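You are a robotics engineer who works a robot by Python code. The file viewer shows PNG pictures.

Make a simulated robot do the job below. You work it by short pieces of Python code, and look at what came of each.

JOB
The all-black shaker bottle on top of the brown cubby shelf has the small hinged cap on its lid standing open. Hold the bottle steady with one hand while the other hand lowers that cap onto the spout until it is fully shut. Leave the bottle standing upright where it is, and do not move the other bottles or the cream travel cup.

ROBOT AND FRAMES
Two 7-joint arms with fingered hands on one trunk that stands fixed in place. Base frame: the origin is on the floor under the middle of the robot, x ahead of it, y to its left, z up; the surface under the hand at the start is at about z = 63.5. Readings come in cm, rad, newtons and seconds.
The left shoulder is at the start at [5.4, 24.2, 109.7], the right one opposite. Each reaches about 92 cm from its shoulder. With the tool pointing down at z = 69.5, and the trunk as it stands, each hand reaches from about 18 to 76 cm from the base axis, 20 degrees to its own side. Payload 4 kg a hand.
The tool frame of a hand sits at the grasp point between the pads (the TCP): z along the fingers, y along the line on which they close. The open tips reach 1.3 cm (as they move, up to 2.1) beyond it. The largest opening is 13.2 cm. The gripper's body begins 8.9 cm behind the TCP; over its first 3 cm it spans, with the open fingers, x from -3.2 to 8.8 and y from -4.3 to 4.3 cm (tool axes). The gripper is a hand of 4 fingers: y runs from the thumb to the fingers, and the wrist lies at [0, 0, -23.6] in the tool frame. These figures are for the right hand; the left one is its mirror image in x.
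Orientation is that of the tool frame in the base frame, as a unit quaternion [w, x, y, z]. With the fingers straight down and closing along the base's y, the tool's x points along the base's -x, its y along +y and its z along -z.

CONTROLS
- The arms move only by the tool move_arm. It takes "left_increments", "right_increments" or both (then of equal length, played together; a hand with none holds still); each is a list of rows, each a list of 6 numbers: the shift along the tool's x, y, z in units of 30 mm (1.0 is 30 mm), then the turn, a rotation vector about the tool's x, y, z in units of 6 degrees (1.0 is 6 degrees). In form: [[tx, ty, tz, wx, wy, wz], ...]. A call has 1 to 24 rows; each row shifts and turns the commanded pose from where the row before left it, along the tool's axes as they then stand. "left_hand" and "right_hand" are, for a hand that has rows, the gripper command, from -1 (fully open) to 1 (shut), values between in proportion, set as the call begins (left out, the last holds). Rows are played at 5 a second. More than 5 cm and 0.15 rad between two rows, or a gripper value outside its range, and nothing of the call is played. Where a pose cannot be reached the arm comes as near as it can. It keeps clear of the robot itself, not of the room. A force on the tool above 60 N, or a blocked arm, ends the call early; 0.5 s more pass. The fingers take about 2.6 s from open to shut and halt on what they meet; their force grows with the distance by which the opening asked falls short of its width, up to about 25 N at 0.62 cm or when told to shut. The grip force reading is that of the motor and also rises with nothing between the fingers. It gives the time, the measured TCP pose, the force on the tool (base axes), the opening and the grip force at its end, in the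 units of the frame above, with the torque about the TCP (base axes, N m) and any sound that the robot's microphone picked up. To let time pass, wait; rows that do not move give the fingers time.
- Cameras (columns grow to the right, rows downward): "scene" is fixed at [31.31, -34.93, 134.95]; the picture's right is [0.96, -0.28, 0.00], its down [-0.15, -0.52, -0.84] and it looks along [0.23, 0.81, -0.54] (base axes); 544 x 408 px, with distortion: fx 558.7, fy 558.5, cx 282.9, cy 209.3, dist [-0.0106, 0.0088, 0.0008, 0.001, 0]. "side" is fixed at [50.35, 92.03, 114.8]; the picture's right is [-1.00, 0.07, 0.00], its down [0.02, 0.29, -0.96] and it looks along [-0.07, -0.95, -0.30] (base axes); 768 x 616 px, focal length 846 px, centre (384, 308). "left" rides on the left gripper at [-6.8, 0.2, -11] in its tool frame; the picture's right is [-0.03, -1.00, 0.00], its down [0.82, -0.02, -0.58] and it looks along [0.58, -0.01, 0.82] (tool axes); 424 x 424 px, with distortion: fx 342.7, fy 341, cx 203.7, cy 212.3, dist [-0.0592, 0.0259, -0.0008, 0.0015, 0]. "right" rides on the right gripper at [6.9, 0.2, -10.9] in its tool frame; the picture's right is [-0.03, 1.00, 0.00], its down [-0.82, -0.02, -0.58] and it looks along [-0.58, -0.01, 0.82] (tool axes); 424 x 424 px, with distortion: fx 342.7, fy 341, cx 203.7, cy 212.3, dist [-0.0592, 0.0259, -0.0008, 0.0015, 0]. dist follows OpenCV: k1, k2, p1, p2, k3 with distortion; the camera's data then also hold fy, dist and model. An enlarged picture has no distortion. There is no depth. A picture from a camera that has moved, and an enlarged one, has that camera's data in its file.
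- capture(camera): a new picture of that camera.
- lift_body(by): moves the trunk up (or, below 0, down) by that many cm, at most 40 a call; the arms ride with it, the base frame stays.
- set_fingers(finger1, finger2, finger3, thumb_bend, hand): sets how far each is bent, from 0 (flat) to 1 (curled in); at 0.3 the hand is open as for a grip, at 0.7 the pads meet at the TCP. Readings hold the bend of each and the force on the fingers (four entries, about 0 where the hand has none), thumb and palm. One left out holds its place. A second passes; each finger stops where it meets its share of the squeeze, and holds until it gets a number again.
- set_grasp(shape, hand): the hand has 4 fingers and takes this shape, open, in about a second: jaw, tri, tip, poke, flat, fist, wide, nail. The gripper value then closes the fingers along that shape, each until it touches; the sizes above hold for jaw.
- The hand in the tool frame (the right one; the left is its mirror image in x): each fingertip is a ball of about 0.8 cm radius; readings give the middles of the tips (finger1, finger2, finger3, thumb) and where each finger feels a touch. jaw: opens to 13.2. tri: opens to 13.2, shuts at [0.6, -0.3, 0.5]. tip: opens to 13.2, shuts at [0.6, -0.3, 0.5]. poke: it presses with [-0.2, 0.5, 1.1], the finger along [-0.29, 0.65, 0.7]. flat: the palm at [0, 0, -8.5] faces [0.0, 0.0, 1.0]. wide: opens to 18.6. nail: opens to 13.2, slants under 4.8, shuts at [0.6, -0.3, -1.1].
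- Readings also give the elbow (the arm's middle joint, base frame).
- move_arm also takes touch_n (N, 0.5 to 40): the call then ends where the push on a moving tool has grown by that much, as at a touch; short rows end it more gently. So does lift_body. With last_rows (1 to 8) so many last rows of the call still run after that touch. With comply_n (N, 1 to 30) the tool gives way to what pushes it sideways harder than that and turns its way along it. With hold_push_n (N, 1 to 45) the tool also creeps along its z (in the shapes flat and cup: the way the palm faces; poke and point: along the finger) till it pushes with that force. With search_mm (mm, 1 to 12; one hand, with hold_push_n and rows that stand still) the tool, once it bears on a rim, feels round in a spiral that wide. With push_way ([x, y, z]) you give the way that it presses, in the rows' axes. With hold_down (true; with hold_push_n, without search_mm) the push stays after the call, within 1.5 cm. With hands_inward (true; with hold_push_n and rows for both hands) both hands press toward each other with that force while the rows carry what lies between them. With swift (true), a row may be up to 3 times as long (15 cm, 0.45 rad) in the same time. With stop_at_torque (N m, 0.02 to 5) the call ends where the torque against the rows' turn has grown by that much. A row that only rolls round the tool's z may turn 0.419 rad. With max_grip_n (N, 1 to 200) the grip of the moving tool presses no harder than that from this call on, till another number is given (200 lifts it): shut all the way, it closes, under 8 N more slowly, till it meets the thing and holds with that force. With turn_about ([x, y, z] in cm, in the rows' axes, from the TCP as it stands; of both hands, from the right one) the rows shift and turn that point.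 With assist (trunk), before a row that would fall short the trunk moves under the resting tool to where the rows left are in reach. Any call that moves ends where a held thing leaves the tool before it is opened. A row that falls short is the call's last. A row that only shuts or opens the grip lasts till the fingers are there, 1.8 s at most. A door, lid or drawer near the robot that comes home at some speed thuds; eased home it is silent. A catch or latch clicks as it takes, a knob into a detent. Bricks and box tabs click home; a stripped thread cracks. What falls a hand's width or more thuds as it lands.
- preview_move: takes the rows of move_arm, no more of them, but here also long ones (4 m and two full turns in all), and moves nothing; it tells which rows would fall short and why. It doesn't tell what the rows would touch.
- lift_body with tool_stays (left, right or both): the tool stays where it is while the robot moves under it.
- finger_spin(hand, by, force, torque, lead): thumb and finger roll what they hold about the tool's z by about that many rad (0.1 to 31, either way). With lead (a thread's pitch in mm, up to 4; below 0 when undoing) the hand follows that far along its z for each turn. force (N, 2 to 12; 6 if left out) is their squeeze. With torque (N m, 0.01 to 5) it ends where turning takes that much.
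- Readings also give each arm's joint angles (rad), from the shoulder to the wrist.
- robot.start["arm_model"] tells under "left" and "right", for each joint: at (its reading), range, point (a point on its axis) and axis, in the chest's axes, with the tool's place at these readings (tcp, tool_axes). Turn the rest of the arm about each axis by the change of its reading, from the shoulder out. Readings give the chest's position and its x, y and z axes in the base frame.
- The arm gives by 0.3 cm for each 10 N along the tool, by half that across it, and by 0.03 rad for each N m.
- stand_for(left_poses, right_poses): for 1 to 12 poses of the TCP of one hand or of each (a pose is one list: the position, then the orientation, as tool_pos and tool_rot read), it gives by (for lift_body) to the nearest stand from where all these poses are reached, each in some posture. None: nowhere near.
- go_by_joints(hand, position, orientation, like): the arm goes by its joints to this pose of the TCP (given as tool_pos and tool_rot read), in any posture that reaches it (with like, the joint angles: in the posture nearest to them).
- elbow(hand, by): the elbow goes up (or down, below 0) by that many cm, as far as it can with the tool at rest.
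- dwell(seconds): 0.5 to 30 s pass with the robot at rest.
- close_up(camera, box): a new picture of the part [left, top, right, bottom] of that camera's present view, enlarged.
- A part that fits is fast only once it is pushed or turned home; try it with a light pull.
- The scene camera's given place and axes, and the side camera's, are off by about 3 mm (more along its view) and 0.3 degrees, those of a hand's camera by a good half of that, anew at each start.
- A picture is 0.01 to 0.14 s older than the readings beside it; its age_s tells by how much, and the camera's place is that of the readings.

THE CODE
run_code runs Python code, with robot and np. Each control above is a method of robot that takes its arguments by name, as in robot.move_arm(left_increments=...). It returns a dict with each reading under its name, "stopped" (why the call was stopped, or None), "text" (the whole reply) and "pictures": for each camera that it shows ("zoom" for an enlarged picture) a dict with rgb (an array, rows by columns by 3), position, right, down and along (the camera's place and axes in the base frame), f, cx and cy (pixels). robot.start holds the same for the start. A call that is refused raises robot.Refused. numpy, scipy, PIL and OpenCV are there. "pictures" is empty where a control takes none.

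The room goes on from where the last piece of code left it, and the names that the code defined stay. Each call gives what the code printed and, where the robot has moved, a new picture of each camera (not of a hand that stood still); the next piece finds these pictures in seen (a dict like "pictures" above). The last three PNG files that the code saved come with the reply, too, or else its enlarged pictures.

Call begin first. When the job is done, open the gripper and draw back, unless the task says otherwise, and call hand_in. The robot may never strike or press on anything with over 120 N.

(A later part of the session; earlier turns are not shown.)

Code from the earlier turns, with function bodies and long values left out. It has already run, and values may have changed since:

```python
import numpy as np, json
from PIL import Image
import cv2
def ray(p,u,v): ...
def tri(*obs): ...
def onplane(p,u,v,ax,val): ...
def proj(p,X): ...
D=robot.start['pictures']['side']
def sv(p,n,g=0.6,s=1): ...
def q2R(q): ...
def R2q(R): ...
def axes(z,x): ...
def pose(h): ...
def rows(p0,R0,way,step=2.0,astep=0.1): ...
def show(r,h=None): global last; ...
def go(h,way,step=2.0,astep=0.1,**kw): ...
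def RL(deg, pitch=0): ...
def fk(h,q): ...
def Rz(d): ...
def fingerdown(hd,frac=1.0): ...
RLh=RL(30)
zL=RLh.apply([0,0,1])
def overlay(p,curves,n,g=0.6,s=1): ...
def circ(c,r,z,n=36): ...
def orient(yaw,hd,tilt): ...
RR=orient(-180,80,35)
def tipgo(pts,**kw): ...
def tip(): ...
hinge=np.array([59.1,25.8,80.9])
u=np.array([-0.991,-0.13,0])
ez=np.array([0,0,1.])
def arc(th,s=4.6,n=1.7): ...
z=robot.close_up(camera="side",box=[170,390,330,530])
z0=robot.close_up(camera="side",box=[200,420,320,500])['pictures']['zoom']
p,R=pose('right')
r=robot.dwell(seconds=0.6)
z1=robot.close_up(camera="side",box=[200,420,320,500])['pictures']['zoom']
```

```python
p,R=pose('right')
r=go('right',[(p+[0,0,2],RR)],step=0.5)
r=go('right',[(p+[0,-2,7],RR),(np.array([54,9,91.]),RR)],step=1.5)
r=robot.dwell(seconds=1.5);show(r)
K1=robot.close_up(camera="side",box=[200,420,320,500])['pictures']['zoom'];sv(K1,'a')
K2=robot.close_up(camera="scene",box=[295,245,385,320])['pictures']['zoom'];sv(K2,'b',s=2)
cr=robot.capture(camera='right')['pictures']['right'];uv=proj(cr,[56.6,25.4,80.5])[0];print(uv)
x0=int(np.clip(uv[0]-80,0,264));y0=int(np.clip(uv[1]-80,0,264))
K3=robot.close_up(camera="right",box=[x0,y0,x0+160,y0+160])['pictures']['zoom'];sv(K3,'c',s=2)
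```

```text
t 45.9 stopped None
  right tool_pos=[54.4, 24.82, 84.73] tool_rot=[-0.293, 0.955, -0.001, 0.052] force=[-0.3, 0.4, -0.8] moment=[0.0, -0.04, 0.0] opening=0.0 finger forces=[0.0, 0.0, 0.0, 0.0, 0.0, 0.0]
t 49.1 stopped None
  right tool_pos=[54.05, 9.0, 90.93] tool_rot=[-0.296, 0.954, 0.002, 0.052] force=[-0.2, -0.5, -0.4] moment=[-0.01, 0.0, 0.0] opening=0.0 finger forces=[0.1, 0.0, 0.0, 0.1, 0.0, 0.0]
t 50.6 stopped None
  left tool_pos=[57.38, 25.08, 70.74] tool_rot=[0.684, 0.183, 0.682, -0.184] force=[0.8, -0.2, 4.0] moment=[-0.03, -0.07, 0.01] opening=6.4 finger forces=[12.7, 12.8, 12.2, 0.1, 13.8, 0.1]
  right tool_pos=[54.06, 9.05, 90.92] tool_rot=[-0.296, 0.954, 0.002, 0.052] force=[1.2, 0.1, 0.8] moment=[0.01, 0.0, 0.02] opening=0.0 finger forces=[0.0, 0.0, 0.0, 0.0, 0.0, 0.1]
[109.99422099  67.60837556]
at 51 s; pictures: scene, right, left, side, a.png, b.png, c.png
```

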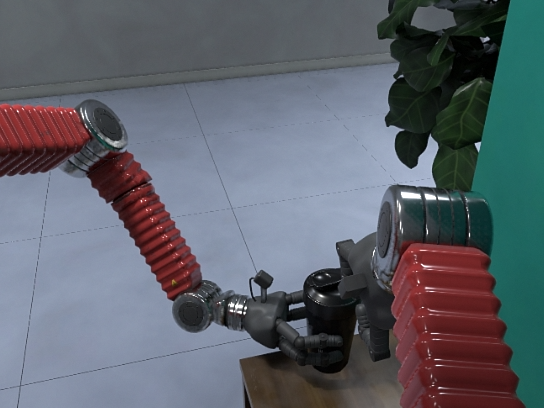

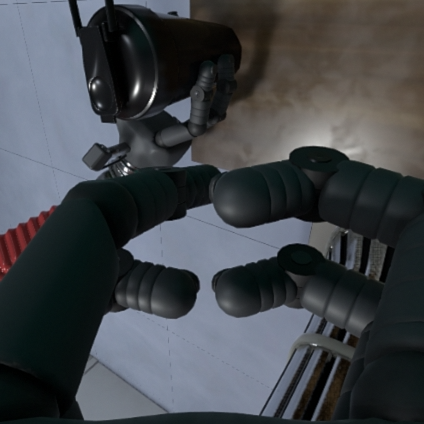

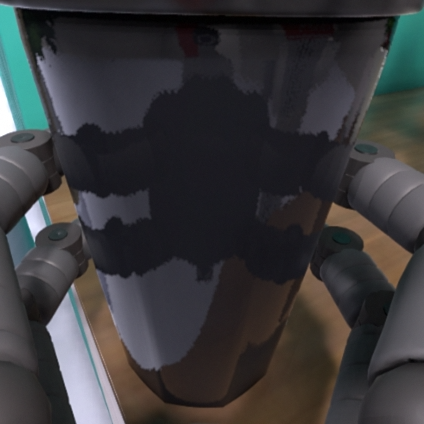

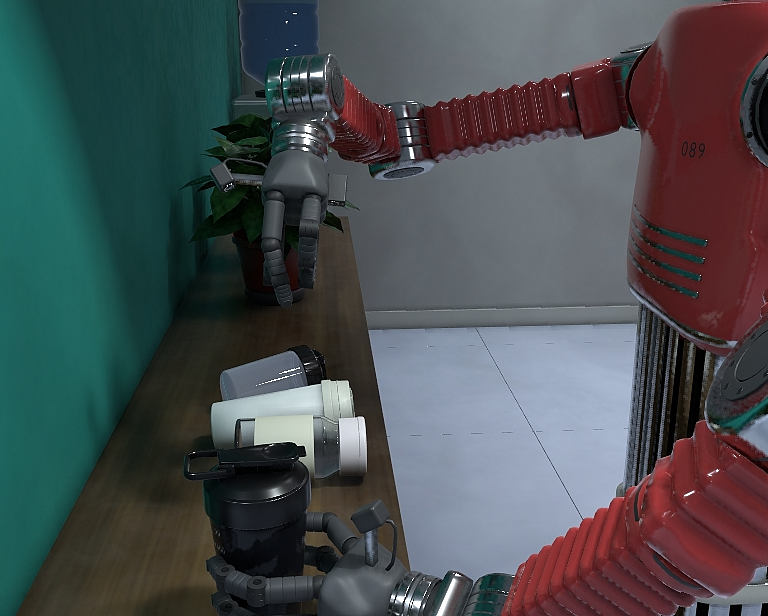

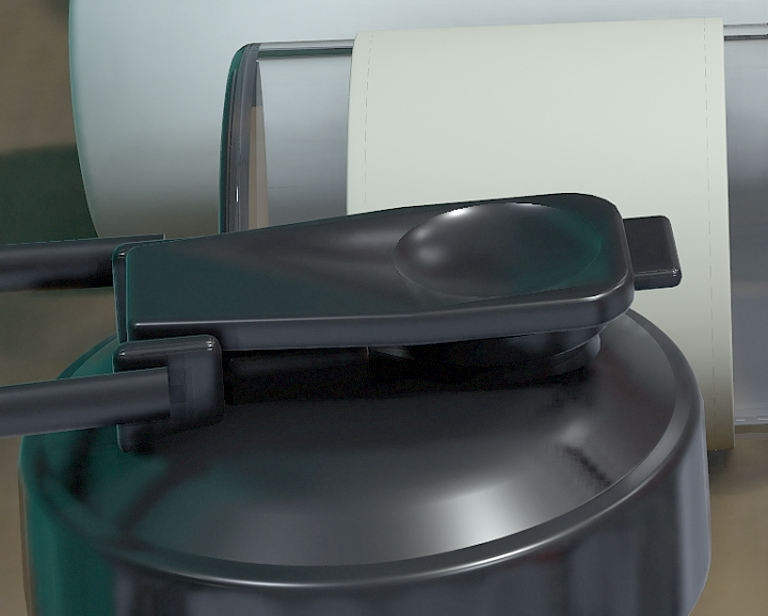

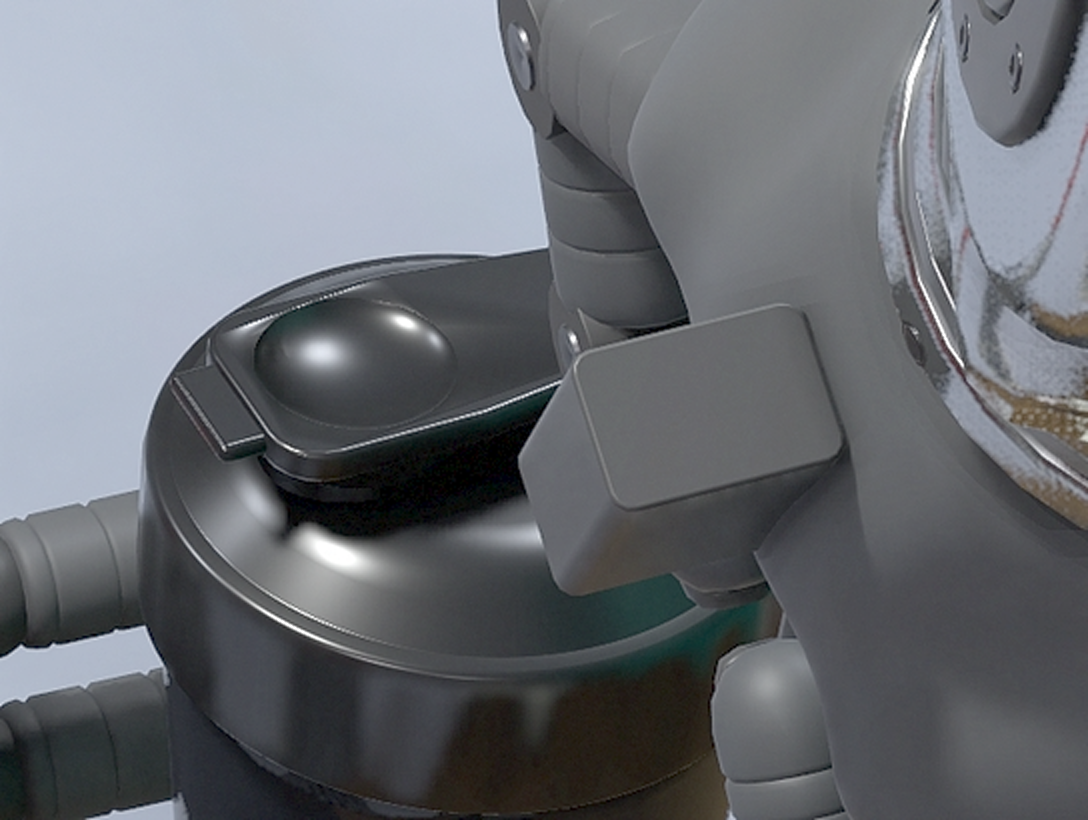

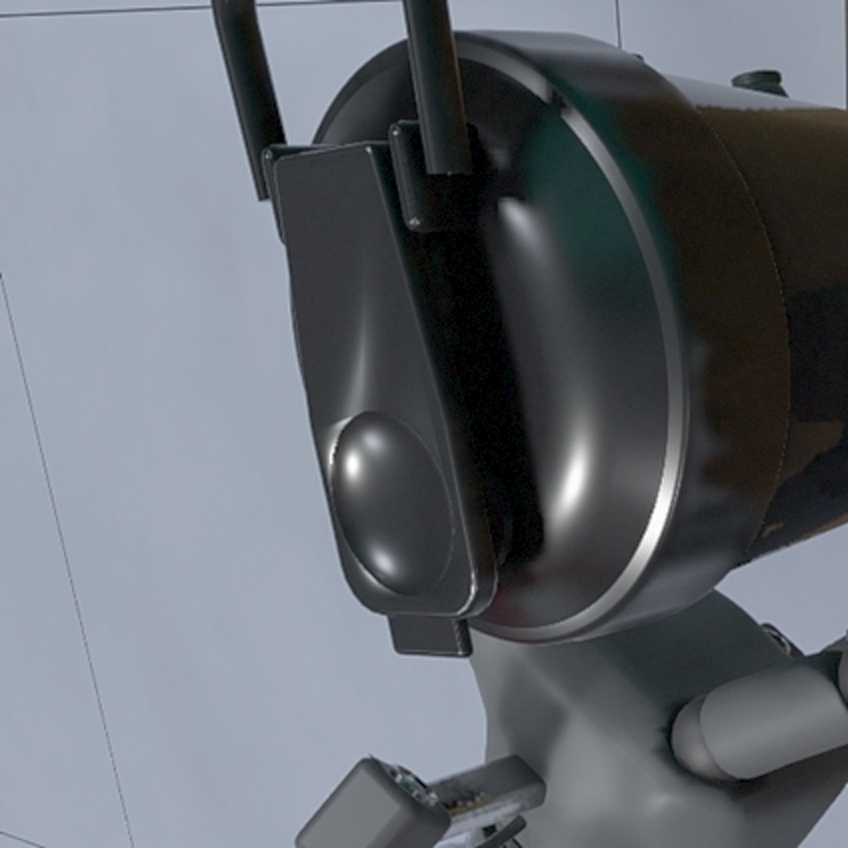

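```python
for n,a_,b_ in [('rear+y',(135,324),(275,158)),('rear-y',(128,247),(370,147)),('tab+y',(679,272),(395,652)),('tab-y',(665,217),(463,654)),('front -y corner',(608,200),(468,605)),('ear+y rear',(120,350),(266,152))]:
    print(n,tri((K1,*a_),(K3,b_[0]/2,b_[1]/2)))
```

```text
rear+y (array([59.31, 27.25, 81.47]), [0.12, 0.12])
rear-y (array([59.55, 25.08, 81.5 ]), [0.05, 0.05])
tab+y (array([52.15, 26.21, 81.41]), [0.06, 0.06])
tab-y (array([52.37, 24.55, 81.4 ]), [0.06, 0.06])
front -y corner (array([53.19, 24.18, 81.5 ]), [0.1, 0.1])
ear+y rear (array([59.42, 27.66, 81.31]), [0.08, 0.08])
at 51 s; pictures: none, as the robot has not moved
```

```python
r=robot.move_arm(left_increments=[[0]*6]*3,left_hand=1,max_grip_n=4);show(r,'left')
r=robot.move_arm(left_increments=[[0]*6]*9,left_hand=-1);show(r,'left')
if r['left_opening']>12.5:
    p,R=pose('left')
    r=go('left',[(p-14*zL,RLh)],step=1.2,touch_n=4)
```

```text
t 51.6 stopped None
  left tool_pos=[57.4, 25.15, 70.83] tool_rot=[0.685, 0.183, 0.682, -0.182] force=[0.7, 0.3, 3.0] moment=[0.01, -0.06, 0.01] opening=6.66 finger forces=[3.6, 3.9, 3.8, 0.0, 3.8, 0.1]
t 55.1 stopped None
  left tool_pos=[57.41, 25.13, 70.78] tool_rot=[0.683, 0.183, 0.683, -0.183] force=[0.2, -0.4, -0.1] moment=[0.01, -0.01, 0.01] opening=13.16 finger forces=[0.0, 0.0, 0.0, 0.1, 0.0, 0.0]
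t 61.1 stopped None
  left tool_pos=[45.28, 32.05, 70.72] tool_rot=[0.683, 0.182, 0.683, -0.182] force=[-0.8, -0.8, 0.2] moment=[-0.02, -0.03, -0.02] opening=13.16 finger forces=[0.0, 0.0, 0.1, 0.0, 0.1, 0.0]
at 61 s; pictures: scene, left, side
```

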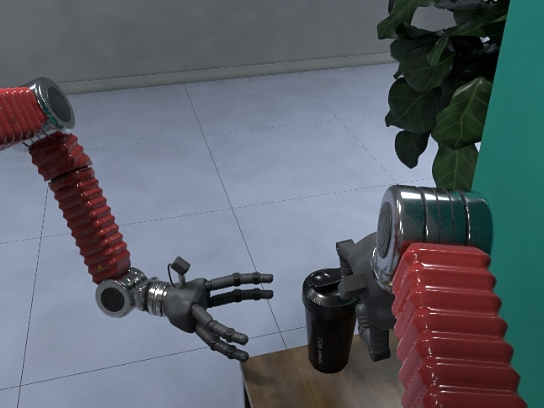

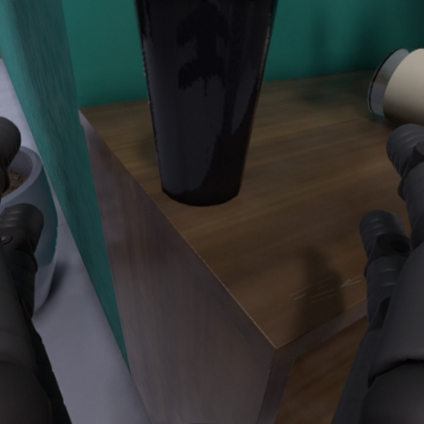

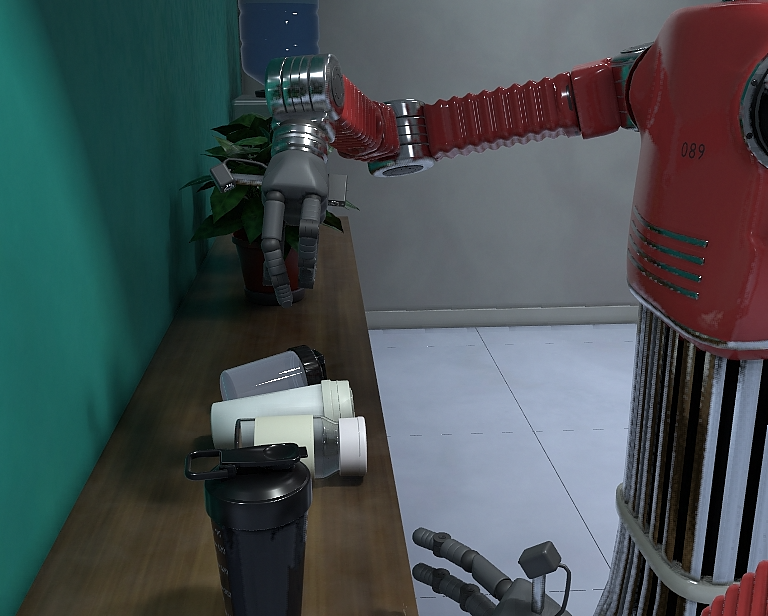

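```python
r=go('left',[(np.array([43.5,35,78.5]),RLh)],step=1.5)
r=go('right',[(np.array([52,-2,96.]),RR)],step=1.5)
r=robot.set_grasp(shape='jaw',hand='right');show(r)
r=robot.dwell(seconds=2)
cl=robot.capture(camera='left')['pictures']['left'];uv=proj(cl,[56.5,25.4,80.5])[0];print(uv)
x0=int(np.clip(uv[0]-70,0,284));y0=int(np.clip(uv[1]-70,0,284))
sv(robot.close_up(camera="left",box=[x0,y0,x0+140,y0+140])['pictures']['zoom'],'a',g=0.5,s=2)
L=robot.close_up(camera="scene",box=[270,230,410,380])['pictures']['zoom'];sv(L,'b')
print('base',onplane(L,240,393,2,63.5))
now=robot.capture(camera='side')['pictures']['side']['rgb']
Image.fromarray(np.hstack([cv2.resize(x[330:616,160:400],None,fx=2,fy=2) for x in (D['rgb'],now)])).save('c.png')
```

```text
t 62.8 stopped None
  left tool_pos=[43.55, 35.01, 78.46] tool_rot=[0.683, 0.182, 0.684, -0.181] force=[0.2, 1.0, 1.1] moment=[-0.01, 0.03, -0.02] opening=13.16 finger forces=[0.0, 0.0, 0.0, 0.0, 0.0, 0.1]
t 65.0 stopped None
  right tool_pos=[52.31, -1.92, 95.98] tool_rot=[-0.296, 0.954, 0.001, 0.053] force=[0.1, 0.1, -0.6] moment=[0.01, 0.01, 0.03] opening=0.0 finger forces=[0.0, 0.1, 0.0, 0.0, 0.0, 0.1]
t 65.9 stopped None
  left tool_pos=[43.56, 35.0, 78.45] tool_rot=[0.683, 0.183, 0.683, -0.183] force=[-0.3, -0.6, 0.3] moment=[-0.05, -0.04, -0.01] opening=13.16 finger forces=[0.0, 0.0, 0.0, 0.1, 0.1, 0.0]
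  right tool_pos=[52.28, -1.87, 95.96] tool_rot=[-0.295, 0.954, 0.002, 0.051] force=[0.3, 0.2, -0.4] moment=[-0.02, 0.0, -0.01] opening=13.07 finger forces=[0.0, 0.0, 0.0, 0.0, 0.0, 0.1]
[227.52805478  57.38488079]
base [55.39 22.48 63.5 ]
at 68 s; pictures: scene, right, left, side, a.png, b.png, c.png
```

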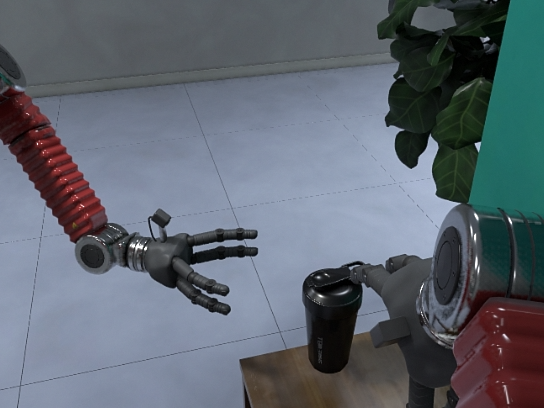

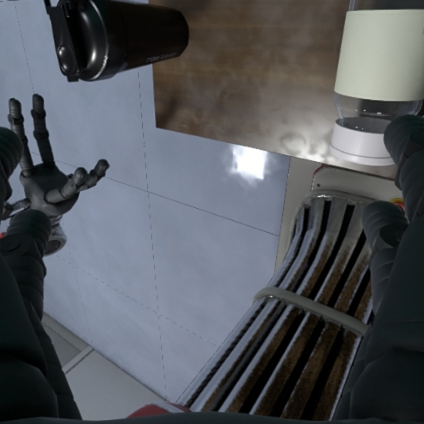

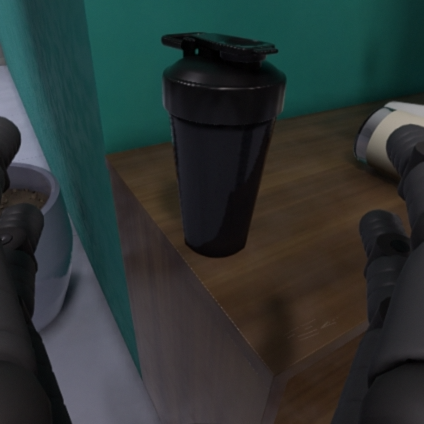

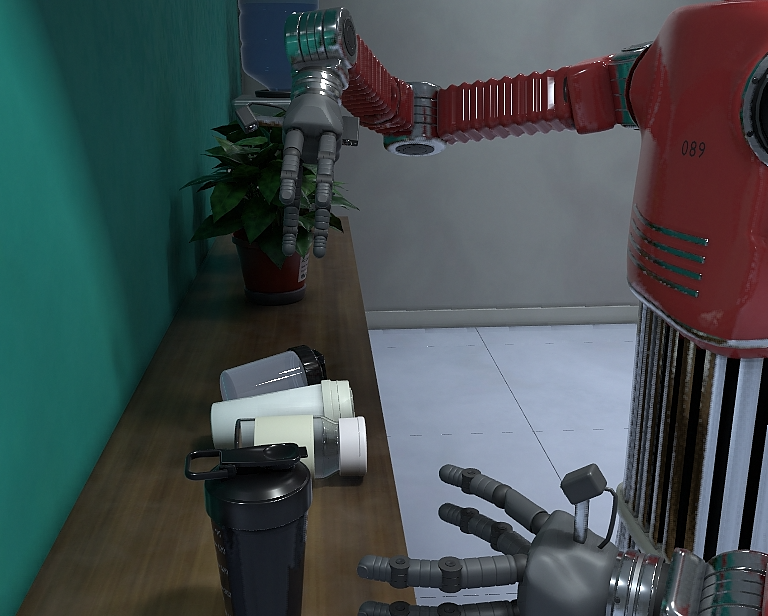

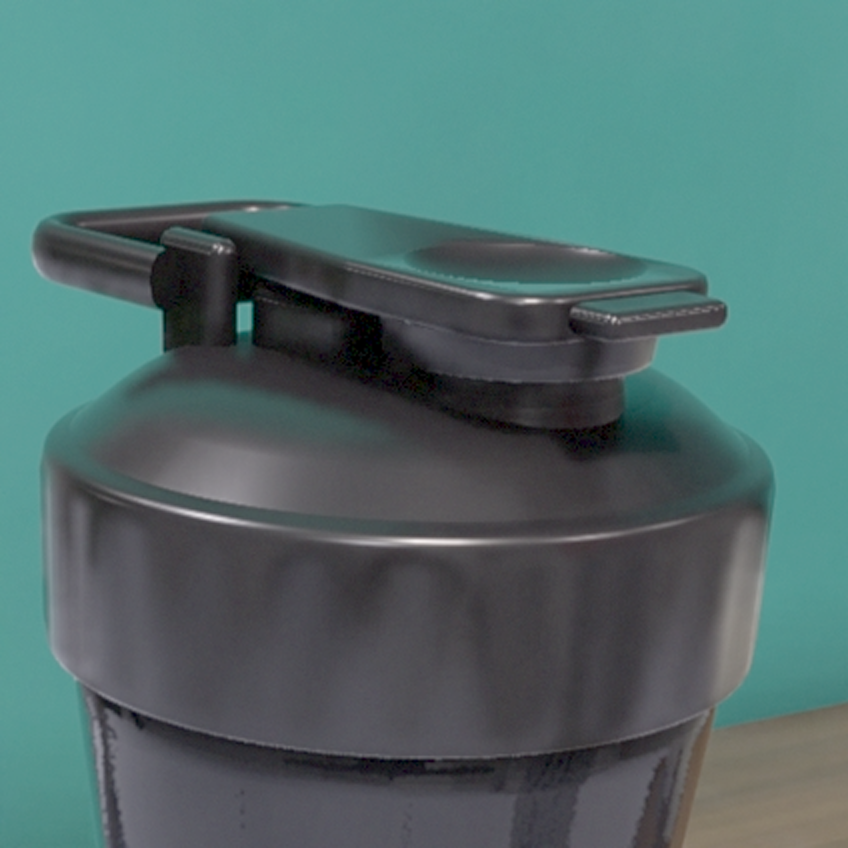

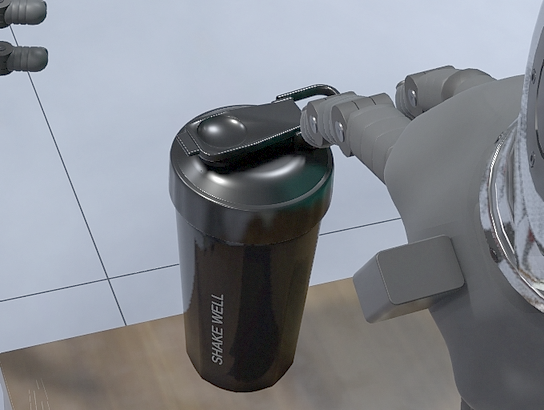

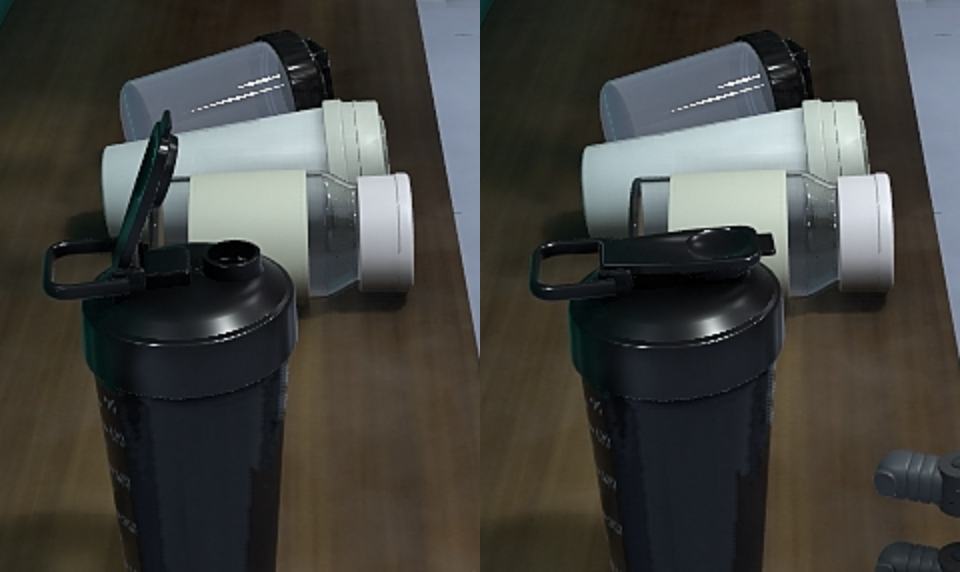

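Request:
hand_in()

```text
Handed in.
```

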